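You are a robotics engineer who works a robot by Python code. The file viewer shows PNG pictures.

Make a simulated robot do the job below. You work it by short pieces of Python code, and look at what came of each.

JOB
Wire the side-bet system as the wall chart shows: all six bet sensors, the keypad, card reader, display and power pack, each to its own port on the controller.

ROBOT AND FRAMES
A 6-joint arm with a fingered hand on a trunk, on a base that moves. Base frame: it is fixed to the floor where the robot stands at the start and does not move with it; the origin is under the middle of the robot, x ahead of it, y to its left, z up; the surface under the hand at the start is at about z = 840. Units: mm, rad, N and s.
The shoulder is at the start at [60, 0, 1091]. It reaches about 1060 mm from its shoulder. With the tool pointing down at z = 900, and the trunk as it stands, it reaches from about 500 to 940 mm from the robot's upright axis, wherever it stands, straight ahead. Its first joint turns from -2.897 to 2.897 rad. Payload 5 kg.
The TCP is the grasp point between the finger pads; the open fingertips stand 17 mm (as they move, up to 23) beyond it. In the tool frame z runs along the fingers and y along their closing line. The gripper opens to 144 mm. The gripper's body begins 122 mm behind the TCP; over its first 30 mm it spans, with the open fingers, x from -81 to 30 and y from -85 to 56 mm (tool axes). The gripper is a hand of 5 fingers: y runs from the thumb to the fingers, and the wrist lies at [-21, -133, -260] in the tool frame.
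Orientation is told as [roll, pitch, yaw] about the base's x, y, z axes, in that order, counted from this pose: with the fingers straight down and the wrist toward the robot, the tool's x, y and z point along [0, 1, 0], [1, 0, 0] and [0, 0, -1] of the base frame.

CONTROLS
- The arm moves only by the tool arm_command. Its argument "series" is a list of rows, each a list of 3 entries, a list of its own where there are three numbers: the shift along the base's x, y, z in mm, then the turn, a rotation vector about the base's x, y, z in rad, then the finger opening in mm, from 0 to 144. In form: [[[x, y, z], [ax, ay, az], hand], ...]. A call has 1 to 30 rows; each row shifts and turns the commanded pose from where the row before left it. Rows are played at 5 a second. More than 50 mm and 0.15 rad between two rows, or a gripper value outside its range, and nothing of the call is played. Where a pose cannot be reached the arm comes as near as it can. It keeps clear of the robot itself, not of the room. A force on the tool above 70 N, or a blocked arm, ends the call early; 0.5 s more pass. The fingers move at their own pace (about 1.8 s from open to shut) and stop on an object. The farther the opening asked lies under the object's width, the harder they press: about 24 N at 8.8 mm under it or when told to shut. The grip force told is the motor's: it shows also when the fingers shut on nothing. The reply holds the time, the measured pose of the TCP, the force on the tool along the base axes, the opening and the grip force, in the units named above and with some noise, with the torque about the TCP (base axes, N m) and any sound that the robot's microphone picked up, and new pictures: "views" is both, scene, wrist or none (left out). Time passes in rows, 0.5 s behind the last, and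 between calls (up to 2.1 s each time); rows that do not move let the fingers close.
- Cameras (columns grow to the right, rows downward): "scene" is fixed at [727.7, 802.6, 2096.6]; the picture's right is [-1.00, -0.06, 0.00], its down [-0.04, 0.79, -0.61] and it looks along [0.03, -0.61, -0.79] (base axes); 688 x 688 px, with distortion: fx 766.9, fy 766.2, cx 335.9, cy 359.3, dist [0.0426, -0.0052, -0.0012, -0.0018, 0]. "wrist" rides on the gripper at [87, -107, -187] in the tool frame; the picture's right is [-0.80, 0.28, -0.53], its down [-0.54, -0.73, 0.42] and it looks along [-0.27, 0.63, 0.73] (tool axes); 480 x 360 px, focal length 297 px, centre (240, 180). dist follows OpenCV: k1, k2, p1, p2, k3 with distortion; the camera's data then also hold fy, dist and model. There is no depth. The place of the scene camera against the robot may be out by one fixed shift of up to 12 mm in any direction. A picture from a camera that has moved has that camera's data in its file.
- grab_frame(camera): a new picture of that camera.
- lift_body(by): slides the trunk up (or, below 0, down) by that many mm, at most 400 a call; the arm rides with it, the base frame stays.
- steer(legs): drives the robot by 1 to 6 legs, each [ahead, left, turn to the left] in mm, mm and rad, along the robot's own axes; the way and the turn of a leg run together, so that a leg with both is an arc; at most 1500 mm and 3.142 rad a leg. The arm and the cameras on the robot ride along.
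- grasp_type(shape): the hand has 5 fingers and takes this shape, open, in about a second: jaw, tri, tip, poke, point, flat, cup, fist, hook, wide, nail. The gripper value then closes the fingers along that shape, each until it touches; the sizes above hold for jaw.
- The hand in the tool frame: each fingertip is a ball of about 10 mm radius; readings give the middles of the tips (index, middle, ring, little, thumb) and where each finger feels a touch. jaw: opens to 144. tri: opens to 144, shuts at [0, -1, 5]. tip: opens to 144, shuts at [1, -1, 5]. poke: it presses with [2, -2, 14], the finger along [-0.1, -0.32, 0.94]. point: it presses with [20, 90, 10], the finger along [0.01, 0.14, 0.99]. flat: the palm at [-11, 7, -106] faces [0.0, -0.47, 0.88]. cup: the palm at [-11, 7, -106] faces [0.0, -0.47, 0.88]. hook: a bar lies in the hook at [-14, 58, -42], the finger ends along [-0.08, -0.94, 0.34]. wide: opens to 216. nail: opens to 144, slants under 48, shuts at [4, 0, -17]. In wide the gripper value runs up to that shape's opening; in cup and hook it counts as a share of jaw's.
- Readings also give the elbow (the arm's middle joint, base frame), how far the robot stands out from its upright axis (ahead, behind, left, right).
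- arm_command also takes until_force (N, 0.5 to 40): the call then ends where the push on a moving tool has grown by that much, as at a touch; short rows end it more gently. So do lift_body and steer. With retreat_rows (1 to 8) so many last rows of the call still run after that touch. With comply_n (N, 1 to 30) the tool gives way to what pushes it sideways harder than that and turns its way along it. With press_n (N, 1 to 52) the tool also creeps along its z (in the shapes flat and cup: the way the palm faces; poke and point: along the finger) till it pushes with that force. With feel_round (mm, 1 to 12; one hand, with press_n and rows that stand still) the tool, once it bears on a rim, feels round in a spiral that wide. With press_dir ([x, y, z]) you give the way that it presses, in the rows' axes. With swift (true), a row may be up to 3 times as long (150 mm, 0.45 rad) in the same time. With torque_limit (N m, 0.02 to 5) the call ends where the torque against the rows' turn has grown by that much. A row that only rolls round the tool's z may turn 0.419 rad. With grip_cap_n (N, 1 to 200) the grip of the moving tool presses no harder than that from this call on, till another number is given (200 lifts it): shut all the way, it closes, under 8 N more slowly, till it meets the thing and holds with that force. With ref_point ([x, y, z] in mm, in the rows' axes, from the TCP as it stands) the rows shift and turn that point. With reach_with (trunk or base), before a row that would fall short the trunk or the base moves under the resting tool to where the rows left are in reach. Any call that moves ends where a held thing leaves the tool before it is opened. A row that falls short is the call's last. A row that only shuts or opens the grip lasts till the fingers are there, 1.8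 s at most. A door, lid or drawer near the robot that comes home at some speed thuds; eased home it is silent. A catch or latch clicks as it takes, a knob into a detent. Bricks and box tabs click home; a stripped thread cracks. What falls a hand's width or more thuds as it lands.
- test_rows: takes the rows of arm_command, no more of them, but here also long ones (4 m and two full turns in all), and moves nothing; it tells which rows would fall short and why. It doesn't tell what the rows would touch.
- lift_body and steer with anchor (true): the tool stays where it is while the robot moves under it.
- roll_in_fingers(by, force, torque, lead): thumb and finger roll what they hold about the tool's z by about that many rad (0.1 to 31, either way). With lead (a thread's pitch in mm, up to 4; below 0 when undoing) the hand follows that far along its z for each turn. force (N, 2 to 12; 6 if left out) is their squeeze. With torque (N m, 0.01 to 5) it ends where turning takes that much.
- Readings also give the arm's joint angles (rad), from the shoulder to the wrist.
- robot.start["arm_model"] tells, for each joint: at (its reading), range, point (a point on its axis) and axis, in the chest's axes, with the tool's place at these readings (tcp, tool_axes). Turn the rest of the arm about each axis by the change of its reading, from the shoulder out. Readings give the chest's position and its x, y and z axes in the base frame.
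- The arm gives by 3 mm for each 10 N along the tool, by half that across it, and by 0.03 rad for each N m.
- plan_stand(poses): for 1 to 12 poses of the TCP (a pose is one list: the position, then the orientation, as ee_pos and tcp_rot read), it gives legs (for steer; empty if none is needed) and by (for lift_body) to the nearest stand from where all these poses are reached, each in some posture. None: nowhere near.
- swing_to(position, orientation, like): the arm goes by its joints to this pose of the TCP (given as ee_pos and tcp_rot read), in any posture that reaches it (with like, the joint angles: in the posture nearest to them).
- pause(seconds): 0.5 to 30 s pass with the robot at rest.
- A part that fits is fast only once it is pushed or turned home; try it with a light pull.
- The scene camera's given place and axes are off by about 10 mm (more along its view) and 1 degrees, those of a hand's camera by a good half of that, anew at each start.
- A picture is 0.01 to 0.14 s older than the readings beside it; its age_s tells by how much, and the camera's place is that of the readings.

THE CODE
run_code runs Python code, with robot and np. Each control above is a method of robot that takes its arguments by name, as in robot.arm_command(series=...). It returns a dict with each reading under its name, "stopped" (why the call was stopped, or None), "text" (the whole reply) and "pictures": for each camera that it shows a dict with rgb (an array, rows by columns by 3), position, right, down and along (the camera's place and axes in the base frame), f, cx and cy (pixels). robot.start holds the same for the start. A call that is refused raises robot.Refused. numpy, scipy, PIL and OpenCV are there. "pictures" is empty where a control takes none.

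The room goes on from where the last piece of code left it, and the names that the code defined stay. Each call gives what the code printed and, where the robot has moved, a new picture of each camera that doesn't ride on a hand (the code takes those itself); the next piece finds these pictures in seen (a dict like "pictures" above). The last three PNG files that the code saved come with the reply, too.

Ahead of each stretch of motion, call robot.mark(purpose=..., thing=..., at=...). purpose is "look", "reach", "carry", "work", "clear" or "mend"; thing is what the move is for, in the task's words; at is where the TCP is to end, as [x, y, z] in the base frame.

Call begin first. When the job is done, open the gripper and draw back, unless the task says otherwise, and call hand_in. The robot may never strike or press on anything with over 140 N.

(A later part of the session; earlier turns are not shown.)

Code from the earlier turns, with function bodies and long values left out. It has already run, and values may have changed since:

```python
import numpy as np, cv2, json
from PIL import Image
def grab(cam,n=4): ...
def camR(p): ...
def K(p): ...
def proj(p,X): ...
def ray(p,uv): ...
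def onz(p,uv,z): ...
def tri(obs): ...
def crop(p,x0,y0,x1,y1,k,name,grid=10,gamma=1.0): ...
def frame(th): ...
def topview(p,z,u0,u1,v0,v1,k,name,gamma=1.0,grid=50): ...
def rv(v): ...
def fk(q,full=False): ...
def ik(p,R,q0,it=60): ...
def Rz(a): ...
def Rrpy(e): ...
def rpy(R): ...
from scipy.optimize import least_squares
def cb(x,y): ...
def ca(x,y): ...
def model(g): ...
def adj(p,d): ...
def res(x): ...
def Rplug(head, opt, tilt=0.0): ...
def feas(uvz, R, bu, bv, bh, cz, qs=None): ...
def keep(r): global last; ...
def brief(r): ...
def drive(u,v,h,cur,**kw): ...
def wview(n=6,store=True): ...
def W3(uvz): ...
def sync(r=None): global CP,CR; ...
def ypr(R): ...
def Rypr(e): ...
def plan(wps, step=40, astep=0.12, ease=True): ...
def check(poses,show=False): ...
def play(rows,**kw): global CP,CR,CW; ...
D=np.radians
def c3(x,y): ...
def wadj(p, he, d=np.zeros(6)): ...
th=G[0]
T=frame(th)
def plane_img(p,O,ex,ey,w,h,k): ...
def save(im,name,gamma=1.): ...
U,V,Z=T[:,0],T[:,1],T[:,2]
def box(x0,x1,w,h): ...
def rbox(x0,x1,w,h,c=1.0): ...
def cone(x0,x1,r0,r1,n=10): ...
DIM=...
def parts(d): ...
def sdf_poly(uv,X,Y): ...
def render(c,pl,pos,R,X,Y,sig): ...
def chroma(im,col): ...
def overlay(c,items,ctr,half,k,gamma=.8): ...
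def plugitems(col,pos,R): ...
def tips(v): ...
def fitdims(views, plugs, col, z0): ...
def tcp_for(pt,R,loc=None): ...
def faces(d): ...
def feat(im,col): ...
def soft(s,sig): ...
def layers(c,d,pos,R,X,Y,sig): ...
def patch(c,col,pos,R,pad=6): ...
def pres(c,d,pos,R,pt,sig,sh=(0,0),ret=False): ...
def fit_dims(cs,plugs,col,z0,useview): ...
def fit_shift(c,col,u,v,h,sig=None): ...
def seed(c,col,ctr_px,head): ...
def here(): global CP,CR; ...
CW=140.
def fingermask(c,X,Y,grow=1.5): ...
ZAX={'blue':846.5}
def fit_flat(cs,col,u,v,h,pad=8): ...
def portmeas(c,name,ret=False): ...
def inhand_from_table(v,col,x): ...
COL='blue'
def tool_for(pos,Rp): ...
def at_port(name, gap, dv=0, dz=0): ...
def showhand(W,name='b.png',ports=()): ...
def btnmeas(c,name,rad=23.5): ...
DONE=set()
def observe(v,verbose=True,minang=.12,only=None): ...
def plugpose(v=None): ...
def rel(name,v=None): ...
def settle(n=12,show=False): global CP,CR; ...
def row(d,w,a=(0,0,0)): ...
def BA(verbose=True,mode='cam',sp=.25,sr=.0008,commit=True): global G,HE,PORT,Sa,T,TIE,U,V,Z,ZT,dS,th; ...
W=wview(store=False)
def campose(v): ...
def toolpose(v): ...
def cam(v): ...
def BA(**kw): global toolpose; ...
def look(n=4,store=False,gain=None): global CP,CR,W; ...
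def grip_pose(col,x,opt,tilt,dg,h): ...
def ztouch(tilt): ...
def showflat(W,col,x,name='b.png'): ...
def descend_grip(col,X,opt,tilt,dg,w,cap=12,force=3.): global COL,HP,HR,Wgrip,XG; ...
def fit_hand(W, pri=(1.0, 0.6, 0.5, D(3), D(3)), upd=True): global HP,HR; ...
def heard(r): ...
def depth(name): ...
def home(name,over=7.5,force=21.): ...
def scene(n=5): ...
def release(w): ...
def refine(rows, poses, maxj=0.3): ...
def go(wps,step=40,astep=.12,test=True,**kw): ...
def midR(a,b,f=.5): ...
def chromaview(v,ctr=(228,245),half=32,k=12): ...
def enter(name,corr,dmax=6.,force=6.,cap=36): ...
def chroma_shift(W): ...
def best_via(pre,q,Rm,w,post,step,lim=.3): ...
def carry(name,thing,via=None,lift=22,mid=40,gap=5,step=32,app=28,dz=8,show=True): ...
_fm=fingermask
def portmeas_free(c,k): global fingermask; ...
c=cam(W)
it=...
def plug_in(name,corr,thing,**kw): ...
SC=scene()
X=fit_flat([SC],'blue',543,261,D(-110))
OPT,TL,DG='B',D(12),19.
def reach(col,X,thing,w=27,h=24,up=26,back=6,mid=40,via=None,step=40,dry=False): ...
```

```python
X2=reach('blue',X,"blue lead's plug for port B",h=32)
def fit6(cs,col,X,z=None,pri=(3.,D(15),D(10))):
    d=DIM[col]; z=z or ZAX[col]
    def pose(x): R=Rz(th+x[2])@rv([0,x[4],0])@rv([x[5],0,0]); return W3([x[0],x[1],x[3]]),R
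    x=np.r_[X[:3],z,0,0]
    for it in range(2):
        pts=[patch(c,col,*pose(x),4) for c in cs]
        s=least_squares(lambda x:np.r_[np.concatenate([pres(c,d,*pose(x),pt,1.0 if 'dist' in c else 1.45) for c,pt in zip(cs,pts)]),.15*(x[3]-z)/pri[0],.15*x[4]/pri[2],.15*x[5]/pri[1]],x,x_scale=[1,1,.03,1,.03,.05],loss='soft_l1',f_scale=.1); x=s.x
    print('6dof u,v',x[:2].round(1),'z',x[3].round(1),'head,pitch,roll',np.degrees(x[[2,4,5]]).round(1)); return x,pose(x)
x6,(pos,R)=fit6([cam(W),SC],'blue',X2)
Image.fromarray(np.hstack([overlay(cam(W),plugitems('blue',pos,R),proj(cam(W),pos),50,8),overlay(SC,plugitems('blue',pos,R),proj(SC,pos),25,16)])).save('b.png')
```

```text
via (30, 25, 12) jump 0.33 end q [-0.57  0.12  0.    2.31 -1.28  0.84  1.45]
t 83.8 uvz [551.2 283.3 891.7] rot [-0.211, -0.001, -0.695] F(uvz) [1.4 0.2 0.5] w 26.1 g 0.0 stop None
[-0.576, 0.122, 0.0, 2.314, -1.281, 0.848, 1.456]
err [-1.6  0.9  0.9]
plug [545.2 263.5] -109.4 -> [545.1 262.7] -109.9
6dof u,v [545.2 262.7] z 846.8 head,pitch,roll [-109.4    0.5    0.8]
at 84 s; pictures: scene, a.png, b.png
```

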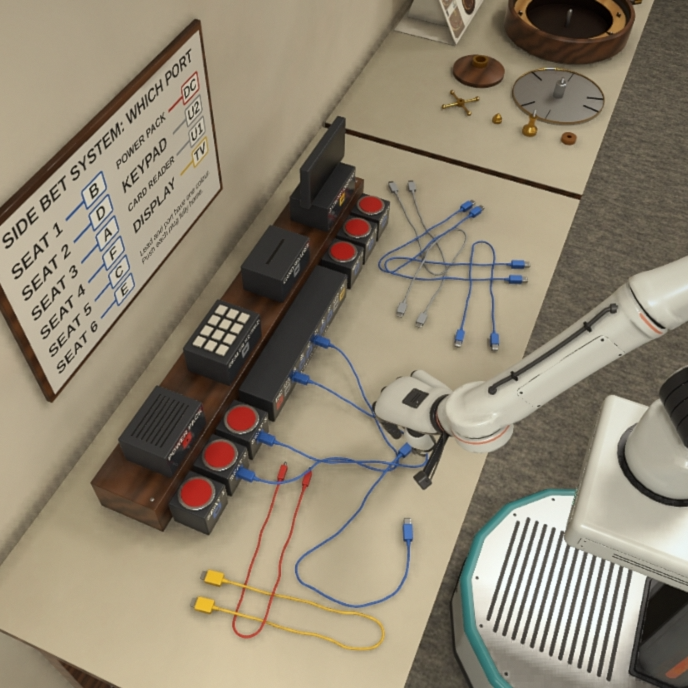

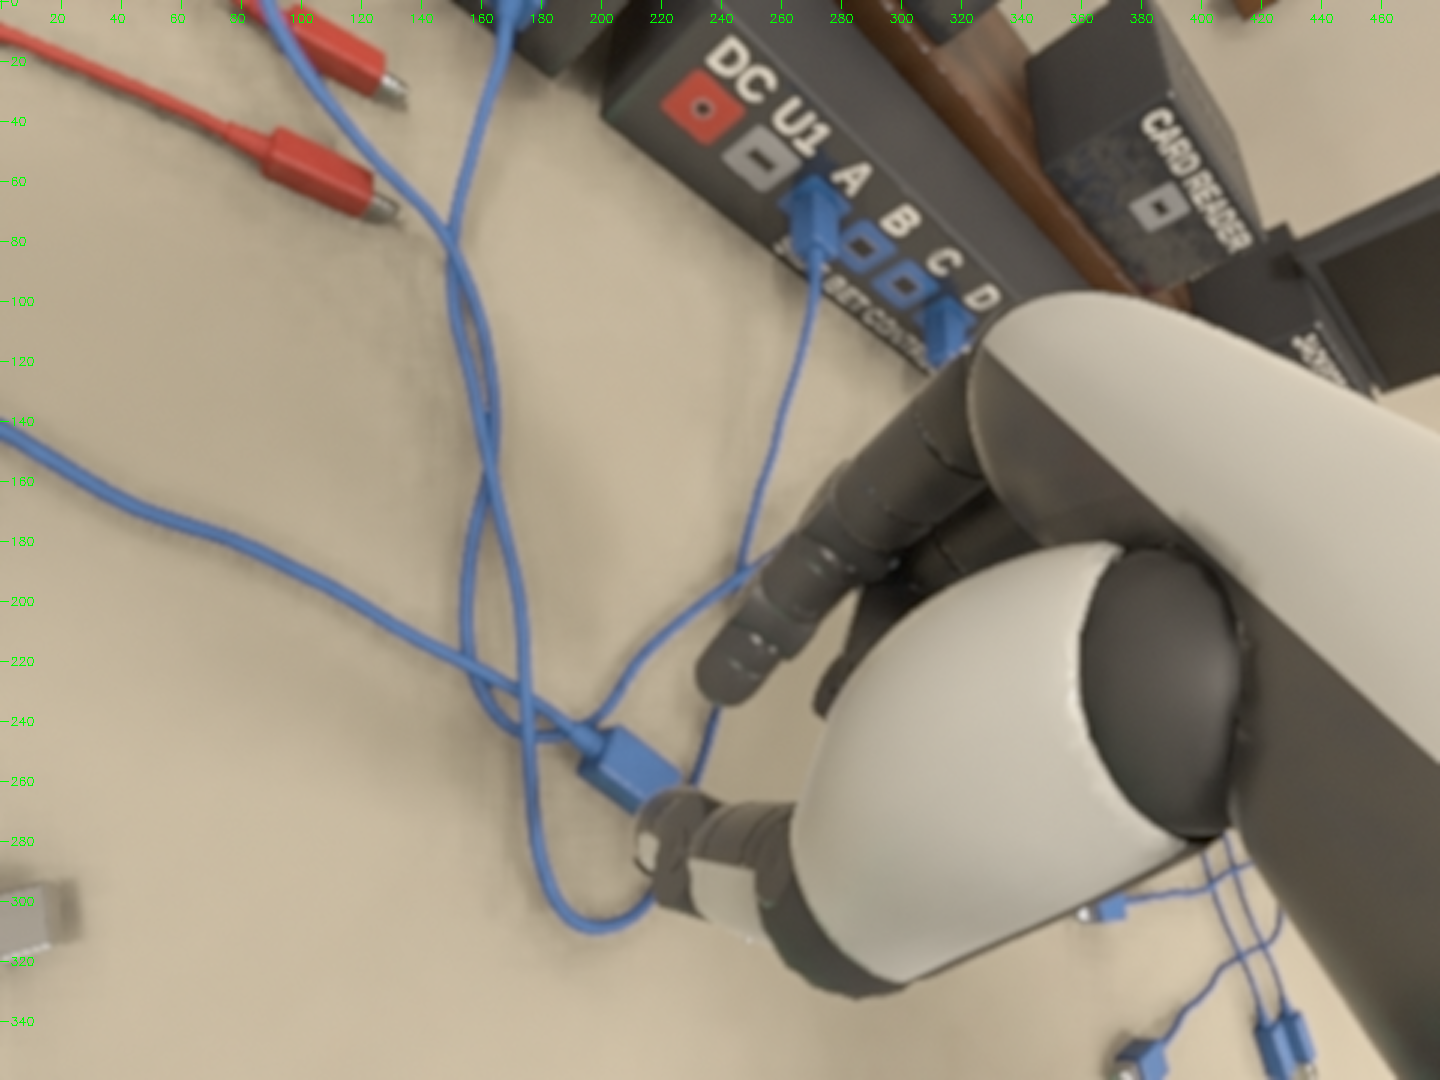

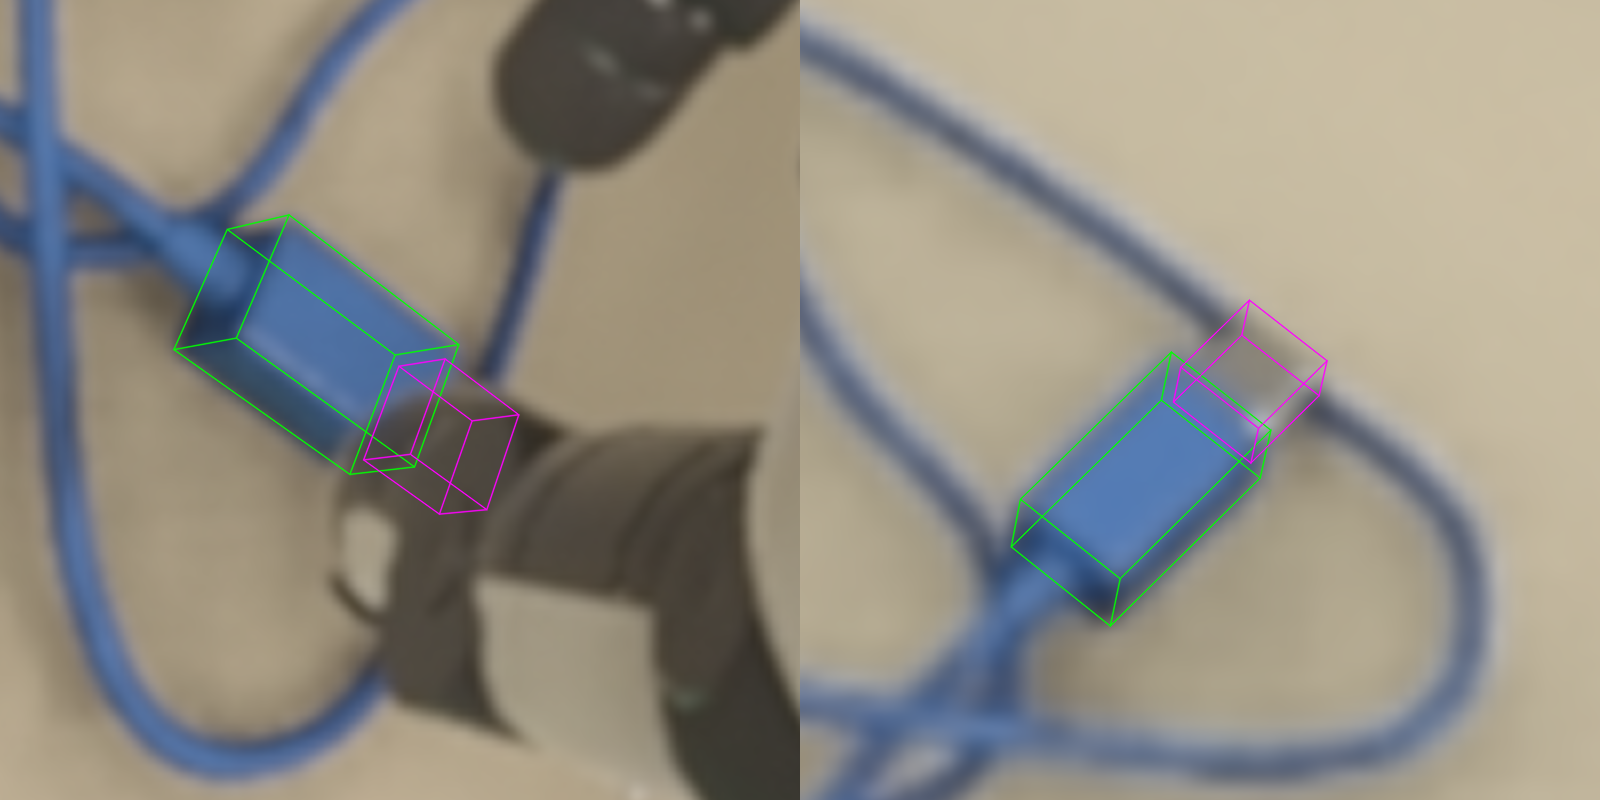

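```python
observe(W)
DG=16.
r=descend_grip('blue',X2,OPT,TL,DG,25,cap=16); showhand(W);
```

```text
DC [1.  0.6 1.8] 0.03 | U1 [0.8 0.5 2.5] 0.08 | B [-0.7  0.1  2.5] 0.22 X | C [1.  0.6 2.5] 0.06 | CR [1.1 0.7 1.1] 0.08
t 88.4 uvz [553.  277.2 857.3] rot [-0.213, -0.003, -0.701] F(uvz) [-0.7  0.5  2.4] w 11.2 g 16.1 stop None
[[2.7, 8.0, 6.9], None, None, None, [-0.2, -9.6, 3.8]] [[0.7, 13.9, 6.0], [0.4, -17.9, 3.7]]
plug [547.004 263.466] -108.11861720905748 pinch z 852.9 HP [-12.561  -0.934  14.113] yaw in hand 1.7
at 89 s; pictures: scene, b.png
```

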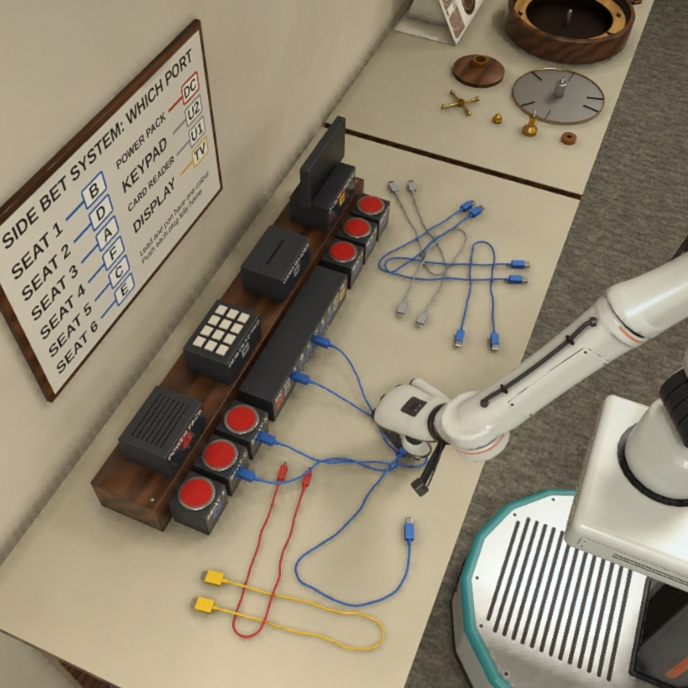

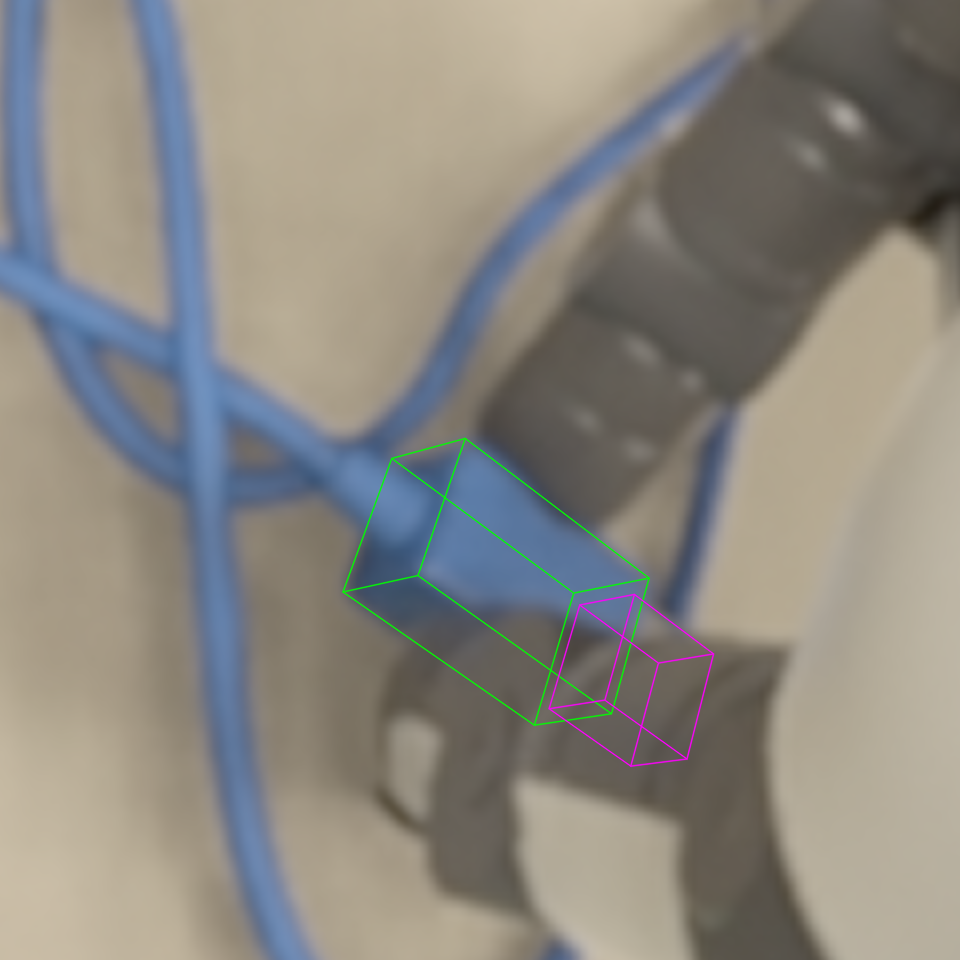

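```python
pe,Re=at_port('B',5)
Rv=Rz(th)@rv([0,D(10),0])@Rz(-th)
via=[(W3([600,205,912]),Rv@midR(CR,Re,.4),0),(W3([690,190,915]),midR(CR,Re,.88),0)]
e=carry('B',"blue lead's plug to port B",via=via,lift=18,app=26,dz=9)
c=cam(W); observe(W)
def showports(ks,name='c.png'):
    c=cam(W); it=[('loop',np.array([PORT[k]+a*V*hw+b*Z*hh for a,b in((-1,-1),(1,-1),(1,1),(-1,1))]),(255,255,0)) for k in ks for hw,hh in((12.75,12),(6.3,4.3))]
    Image.fromarray(np.hstack([overlay(c,it,proj(c,PORT[k]),30,9,.6) for k in ks])).save(name)
showports(['C','DC'])
```

```text
t 94.4 uvz [768.2 196.3 885.6] rot [-0.206, -0.001, 1.185] F(uvz) [0.4 0.8 0.4] w 11.1 g 11.0 stop None
[[1.0, 7.8, 3.7], None, None, None, [-0.3, -9.1, 4.9]] [0.148, 0.682, 0.0, 1.475, 0.466, 1.216, -2.536]
err [ 1.1 -0.2  1.6]
tip-port uvz [-3.91 -0.28  1.44] roll,pitch,yaw [-0.04  0.28 -0.09]
shift px rear, front [array([0.1, 0.1]), array([0.1, 0.1])]
S1 [0.  0.2 2.5] 0.05 | b1 [ 0.8 -0.8 25.8] 0.04
at 95 s; pictures: scene, b.png, a.png, c.png
```

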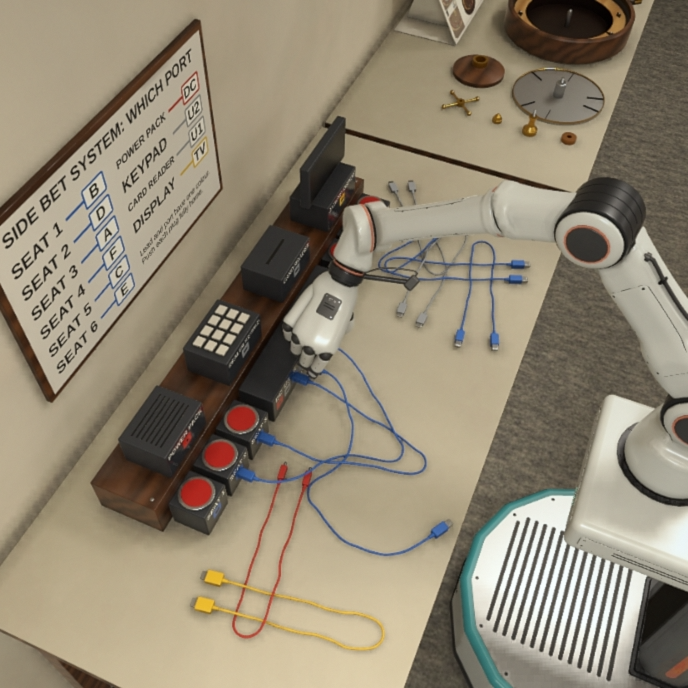

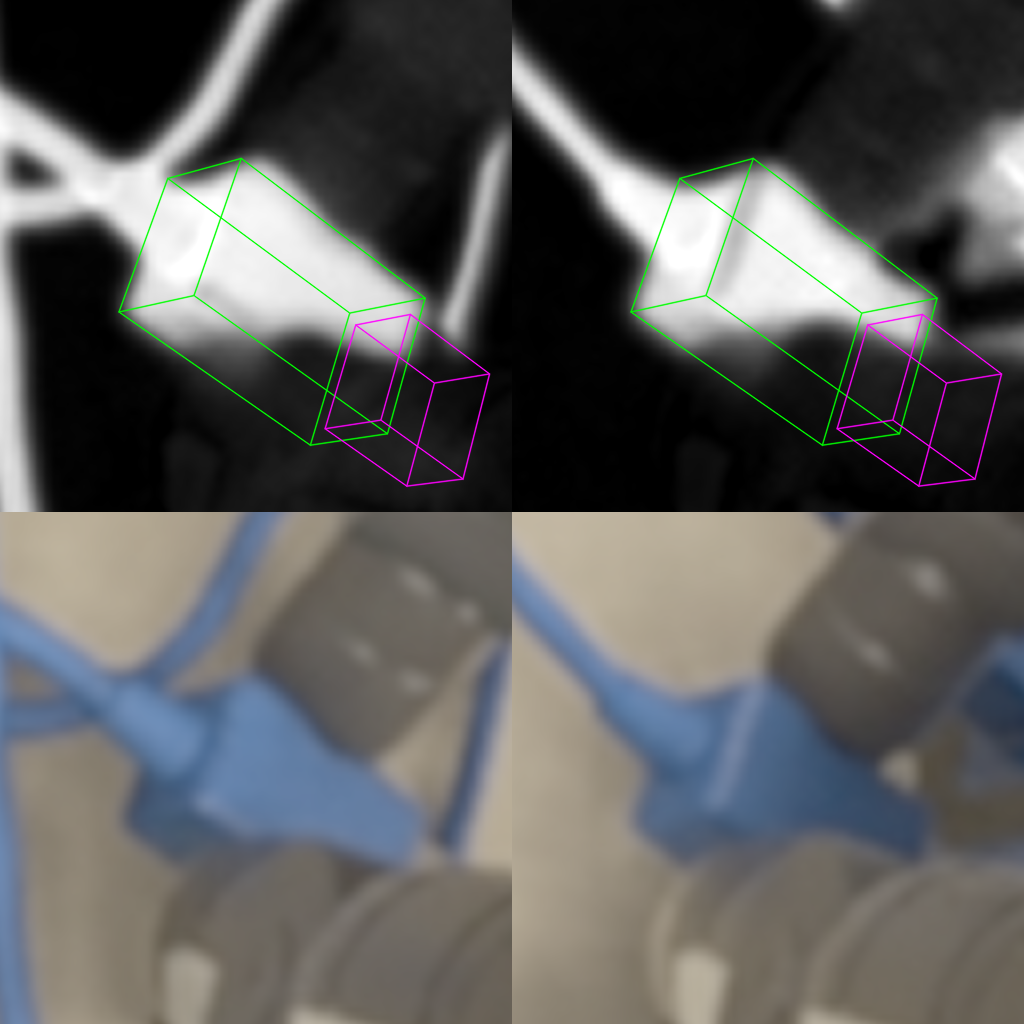

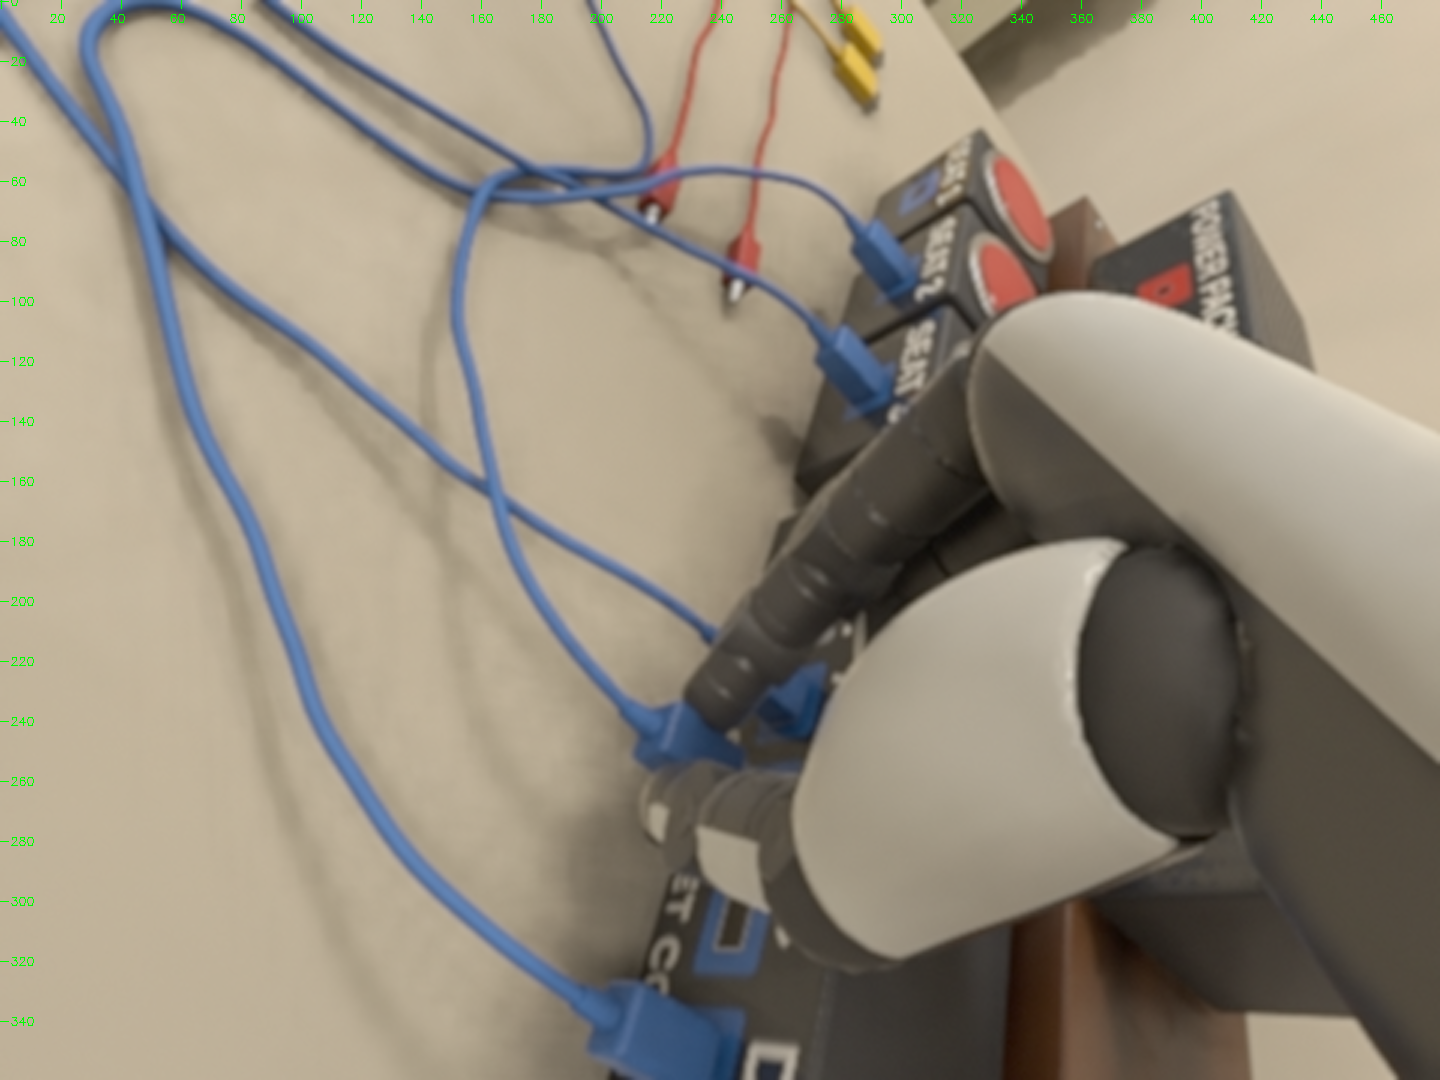

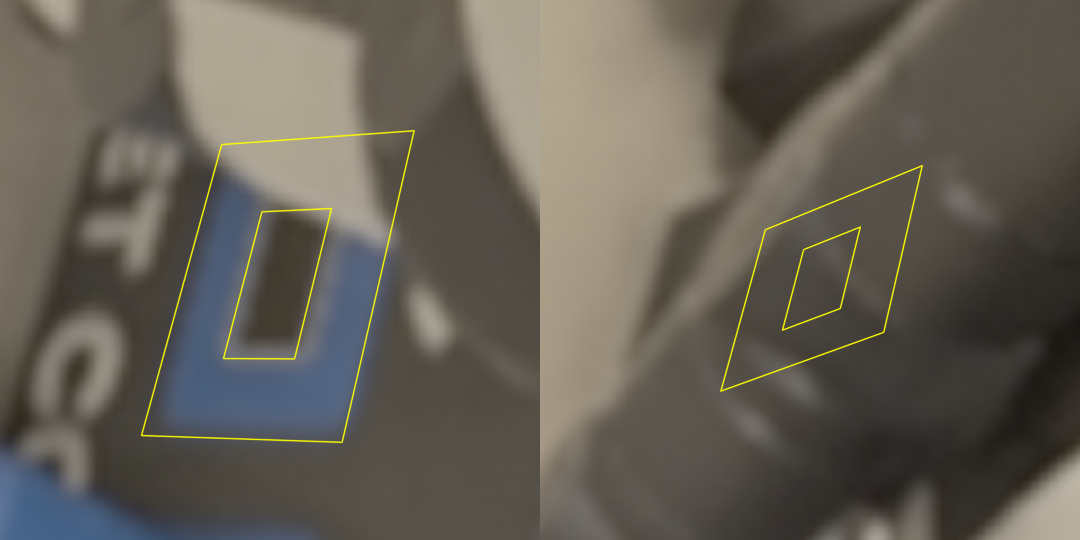

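```python
r,e=plug_in('B',(.7,-.5),"push blue plug into port B",cap=24); print(r['touch'])
SC=scene(); topview(SC,846,390,900,100,750,2.4,'a.png');  crop(SC,270,410,470,620,7,'c.png',20);
```

```text
t 96.1 uvz [775.8 195.5 886. ] rot [-0.207, -0.003, 1.185] F(uvz) [-3.8 -1.9  2.7] w 9.8 g 24.1 stop None
depth [4.9 0.  1.3] []
t 97.9 uvz [785.6 195.7 887.2] rot [-0.2, -0.005, 1.184] F(uvz) [-15.9  -0.2   6.4] w 9.6 g 24.1 stop None
depth [13.3  0.2  1.8] ['heard: snap']
[[1.5, 7.8, 5.5], None, None, None, [1.3, -10.5, 3.8]]
at 98 s; pictures: scene, b.png, a.png, c.png
```

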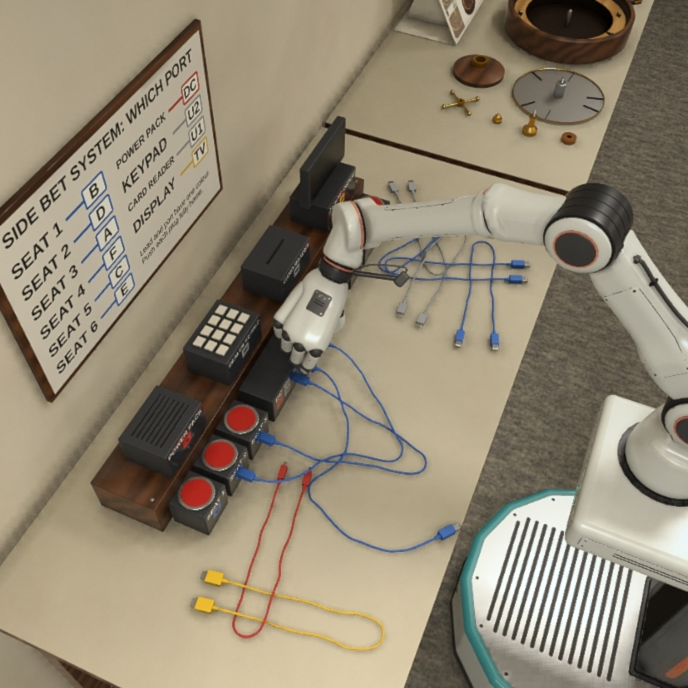

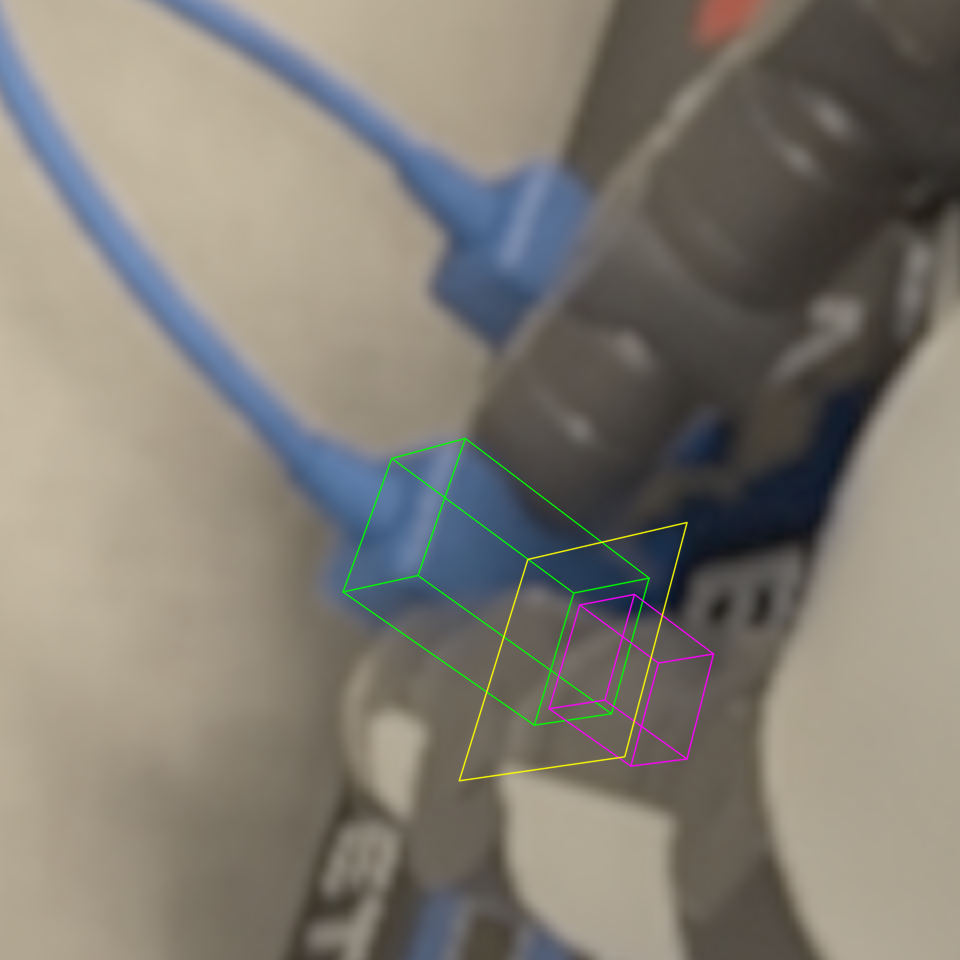

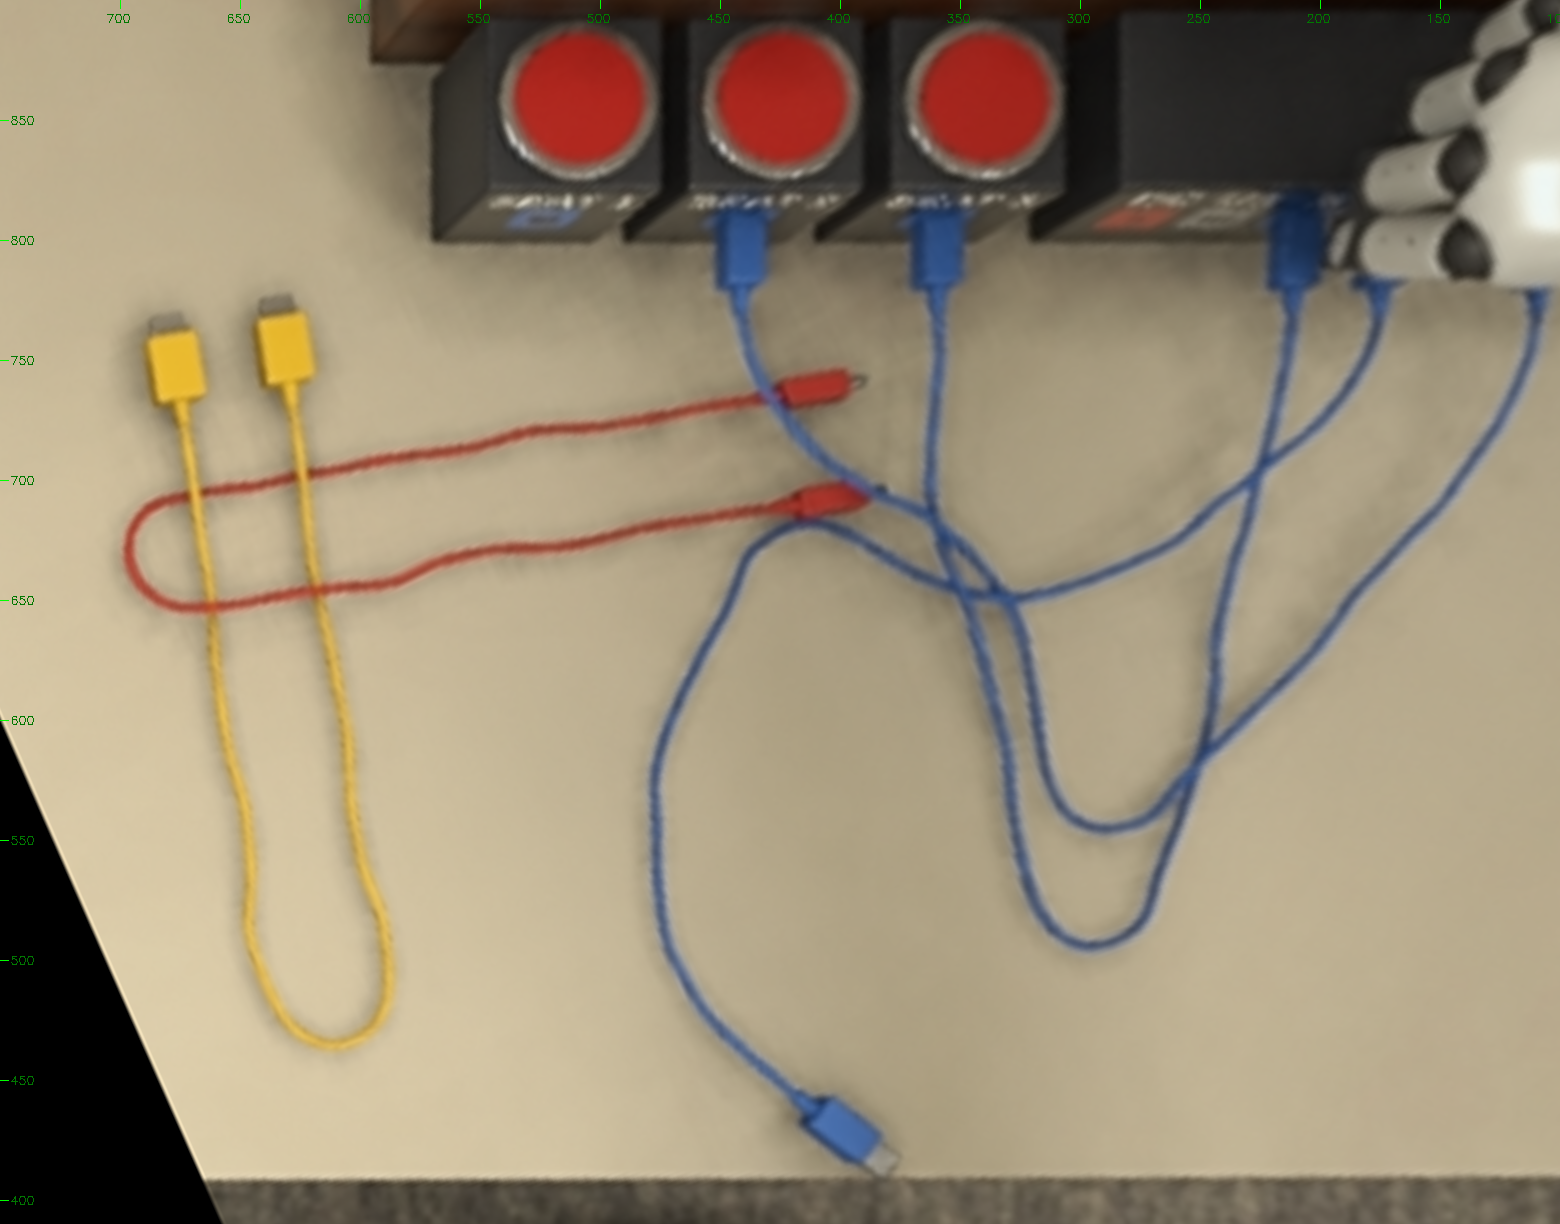

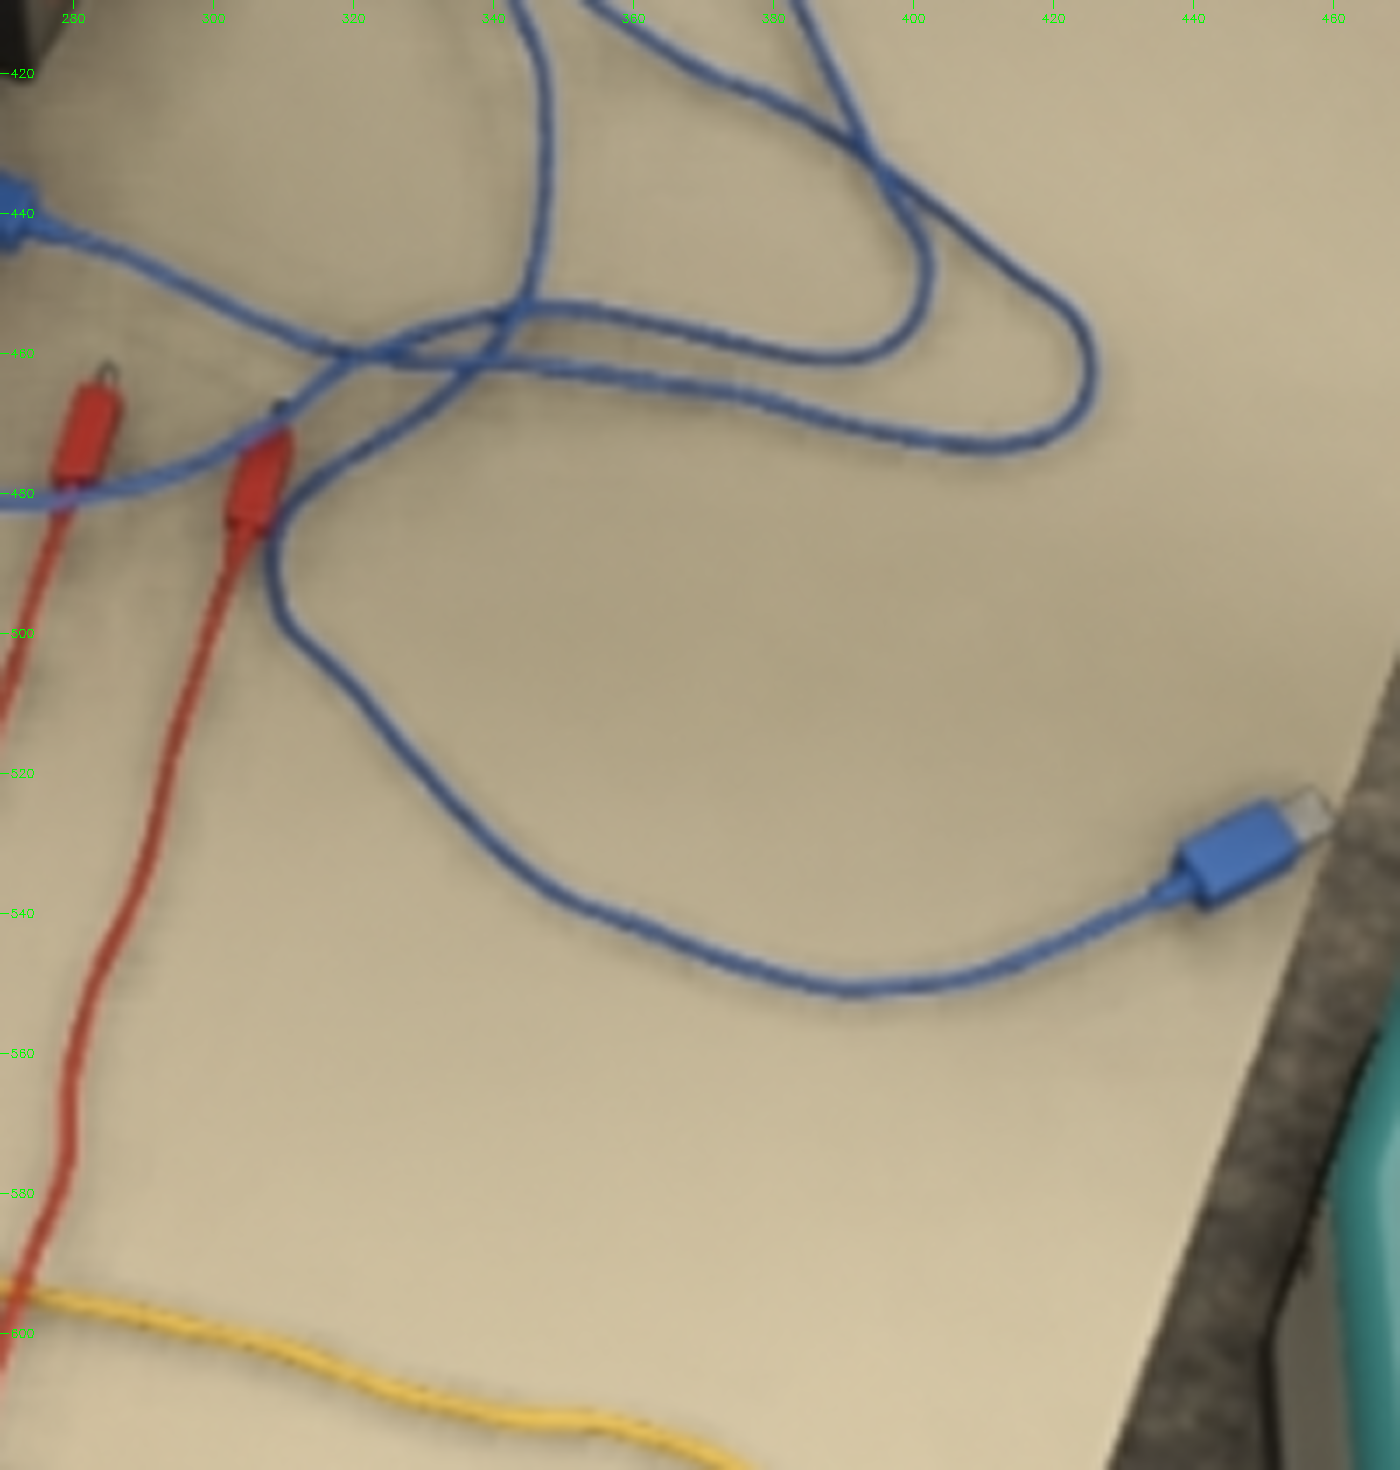

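```python
X=fit_flat([SC],'blue',421,388,D(-127)); print(X,np.degrees(X[2]))
robot.mark(purpose="clear",thing="blue plug in port B",at=(CP+Z*24-U*9).round().tolist())
def release(w,dv=0.):
    r=play([row([-3.5,dv*.5,0],w),row([-1.5,dv*.5,0],w)]); brief(r); print(r.get('touch')); look(2,gain=1.); return r
release(20,-2.5)
OPT,TL,DG='B',D(15),19.
try: print(reach('blue',X,"blue lead's plug for seat 1",h=26,dry=True))
except Exception as ex: print(ex)
pg,Rg=grip_pose('blue',X,OPT,TL,DG,ztouch(TL)); b=feas(pg@T,Rg,60,150,th,1090); print(b)
SC=scene(); topview(SC,874,700,850,60,320,5,'a.png'); print(fit_flat([SC],'blue',*X))
```

```text
[420.747 389.352  -2.235] -128.0554089897814
t 98.9 uvz [785.5 193.6 885.8] rot [-0.209, -0.007, 1.184] F(uvz) [-3.2  1.2  5.7] w 15.0 g 0.1 stop None
[[2.8, 17.1, 4.8], None, None, None, None]
via (30, 25, 12) jump 0.35 end q [-1.    0.28  0.    2.12 -1.07  1.38  1.6 ]
[[ 0.15  0.7   1.4   0.43  1.27 -2.51]
 [ 0.15  0.65  1.44  0.43  1.26 -2.49]
 [ 0.14  0.59  1.52  0.45  1.2  -2.43]
 [ 0.11  0.52  1.6   0.48  1.11 -2.33]
 [ 0.08  0.45  1.69  0.5   1.   -2.18]
 [ 0.03  0.38  1.78  0.5   0.87 -1.99]
 [-0.02  0.32  1.85  0.45  0.76 -1.74]
 [-0.08  0.26  1.91  0.36  0.66 -1.44]
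 [-0.11  0.24  1.94  0.29  0.62 -1.28]
 [-0.14  0.22  1.96  0.21  0.59 -1.11]
 [-0.17  0.2   1.98  0.12  0.57 -0.94]
 [-0.2   0.18  2.    0.03  0.56 -0.76]
 [-0.23  0.16  2.02 -0.06  0.55 -0.6 ]
 [-0.26  0.15  2.04 -0.15  0.55 -0.44]
 [-0.31  0.12  2.07 -0.31  0.56 -0.16]
 [-0.37  0.09  2.11 -0.47  0.58  0.11]
 [-0.43  0.07  2.14 -0.62  0.62  0.37]
 [-0.49  0.06  2.17 -0.75  0.68  0.6 ]
 [-0.56  0.05  2.19 -0.85  0.75  0.8 ]
 [-0.63  0.06  2.21 -0.94  0.84  0.98]
 [-0.7   0.08  2.22 -1.    0.93  1.13]
 [-0.78  0.1   2.21 -1.04  1.03  1.27]
 [-0.85  0.14  2.2  -1.07  1.13  1.38]
 [-0.91  0.19  2.18 -1.08  1.23  1.48]
 [-0.97  0.25  2.14 -1.08  1.33  1.57]
 [-1.    0.28  2.12 -1.07  1.38  1.6 ]]
(np.float64(8.725805119064276e-05), np.float64(0.29807391263956795), array([-1.001,  0.282,  0.   ,  2.122, -1.073,  1.378,  1.603]))
(array([-1.003,  0.341,  0.   ,  2.123,  2.814, -1.321, -0.736]), np.float64(0.43259797058314936))
[415.764 389.283  -2.283]
at 99 s; pictures: scene, a.png
```

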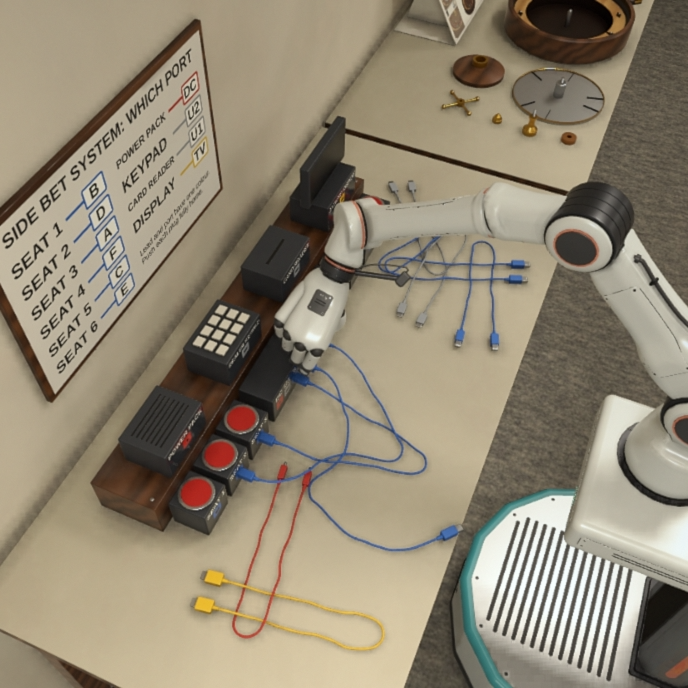

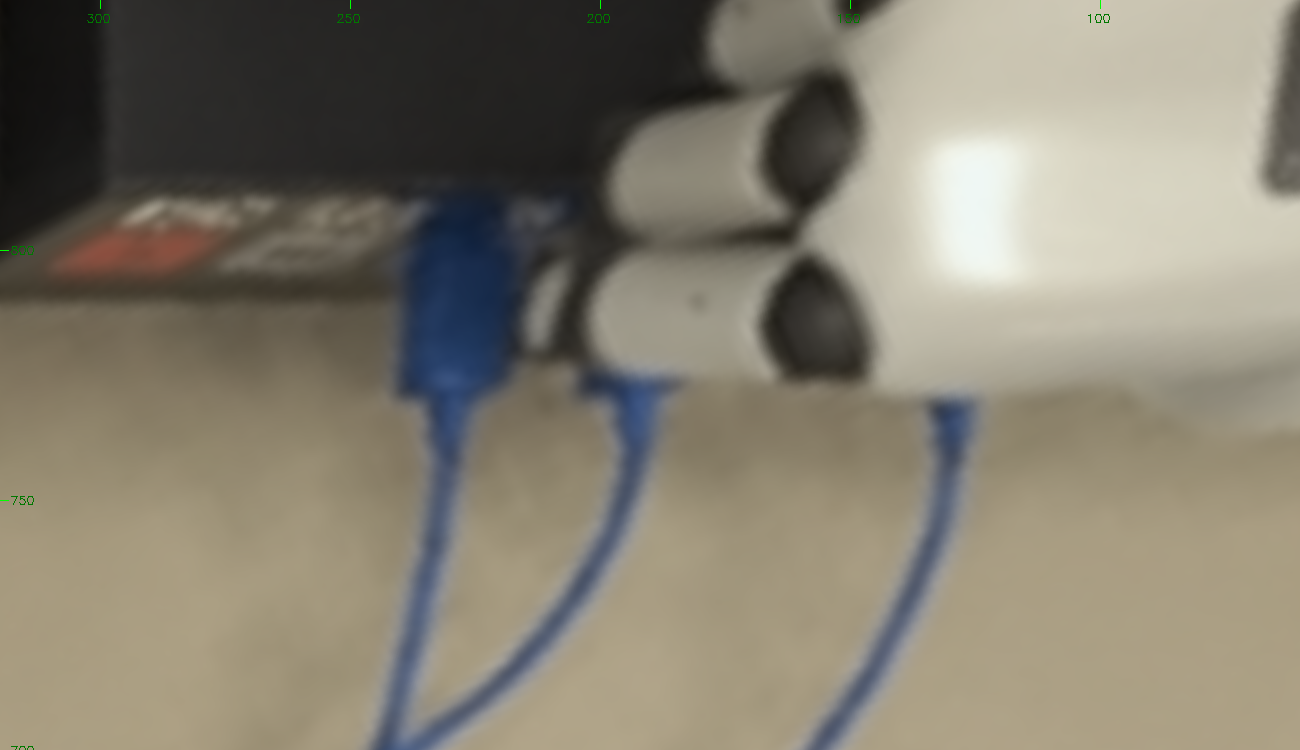

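```python
Xn=fit_flat([scene(1)],'blue',415.8,389.3,-2.283); print(Xn,np.degrees(Xn[2]))
Xp=np.array([Xn[0]-7,Xn[1]+.5,Xn[2]-D(4)])
for tl in (0,5,10):
    OPT,TL,DG='A',D(tl),18.
    pg,Rg=grip_pose('blue',Xp,OPT,TL,DG,ztouch(TL)-.3)
    wp=[(CP+Z*26-U*6,CR,20),(pg+Z*50+(CP-pg)*.45*np.array([1,1,0]),midR(CR,Rg,.65),36),(pg+Z*26,Rg,36)]
    rows,poses=plan(wp,45); print(tl,len(rows),np.degrees(ypr(Rg)).round(0),check(poses+[(pg,Rg)]))
    HP_,HR_=np.array([18.,-1,15.]),Rplug(0,'A',TL).T@Rz(th)
    R=Rz(th)@HR_.T; p=PORT['S1']+U*5-R@HP_
    for bv in(150,250,330):
        b=feas(p@T,R,60,bv,th,1090); print('   S1 from',bv,None if b is None else b[0].round(2))
```

```text
[415.782 389.278  -2.282] -130.74189963747645
0 13 [135.   0.   0.] (np.float64(2.204677820416212e-05), np.float64(0.06987032547124078), array([-0.397,  0.342,  0.   ,  2.115,  0.331,  1.268, -2.769]))
   S1 from 150 None
   S1 from 250 None
   S1 from 330 [-0.48  1.04  0.    0.84 -1.2   1.95  1.5 ]
5 13 [135.   5.   0.] (np.float64(2.1573950680798273e-05), np.float64(0.07058617867720585), array([-0.416,  0.391,  0.   ,  2.046,  0.255,  1.339, -2.692]))
   S1 from 150 None
   S1 from 250 [-0.59  1.16  0.    0.64 -1.26  2.05  1.54]
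   S1 from 330 [-0.5   0.96  0.    1.   -1.16  1.79  1.69]
10 13 [135.  10.   0.] (np.float64(2.237303225035652e-05), np.float64(0.07106204854590686), array([-0.433,  0.444,  0.   ,  1.976,  0.183,  1.416, -2.627]))
   S1 from 150 None
   S1 from 250 [-0.61  1.06  0.    0.83 -1.21  1.87  1.75]
   S1 from 330 [-0.51  0.89  0.    1.13 -1.15  1.66  1.85]
at 99 s; pictures: none, as the robot has not moved
```

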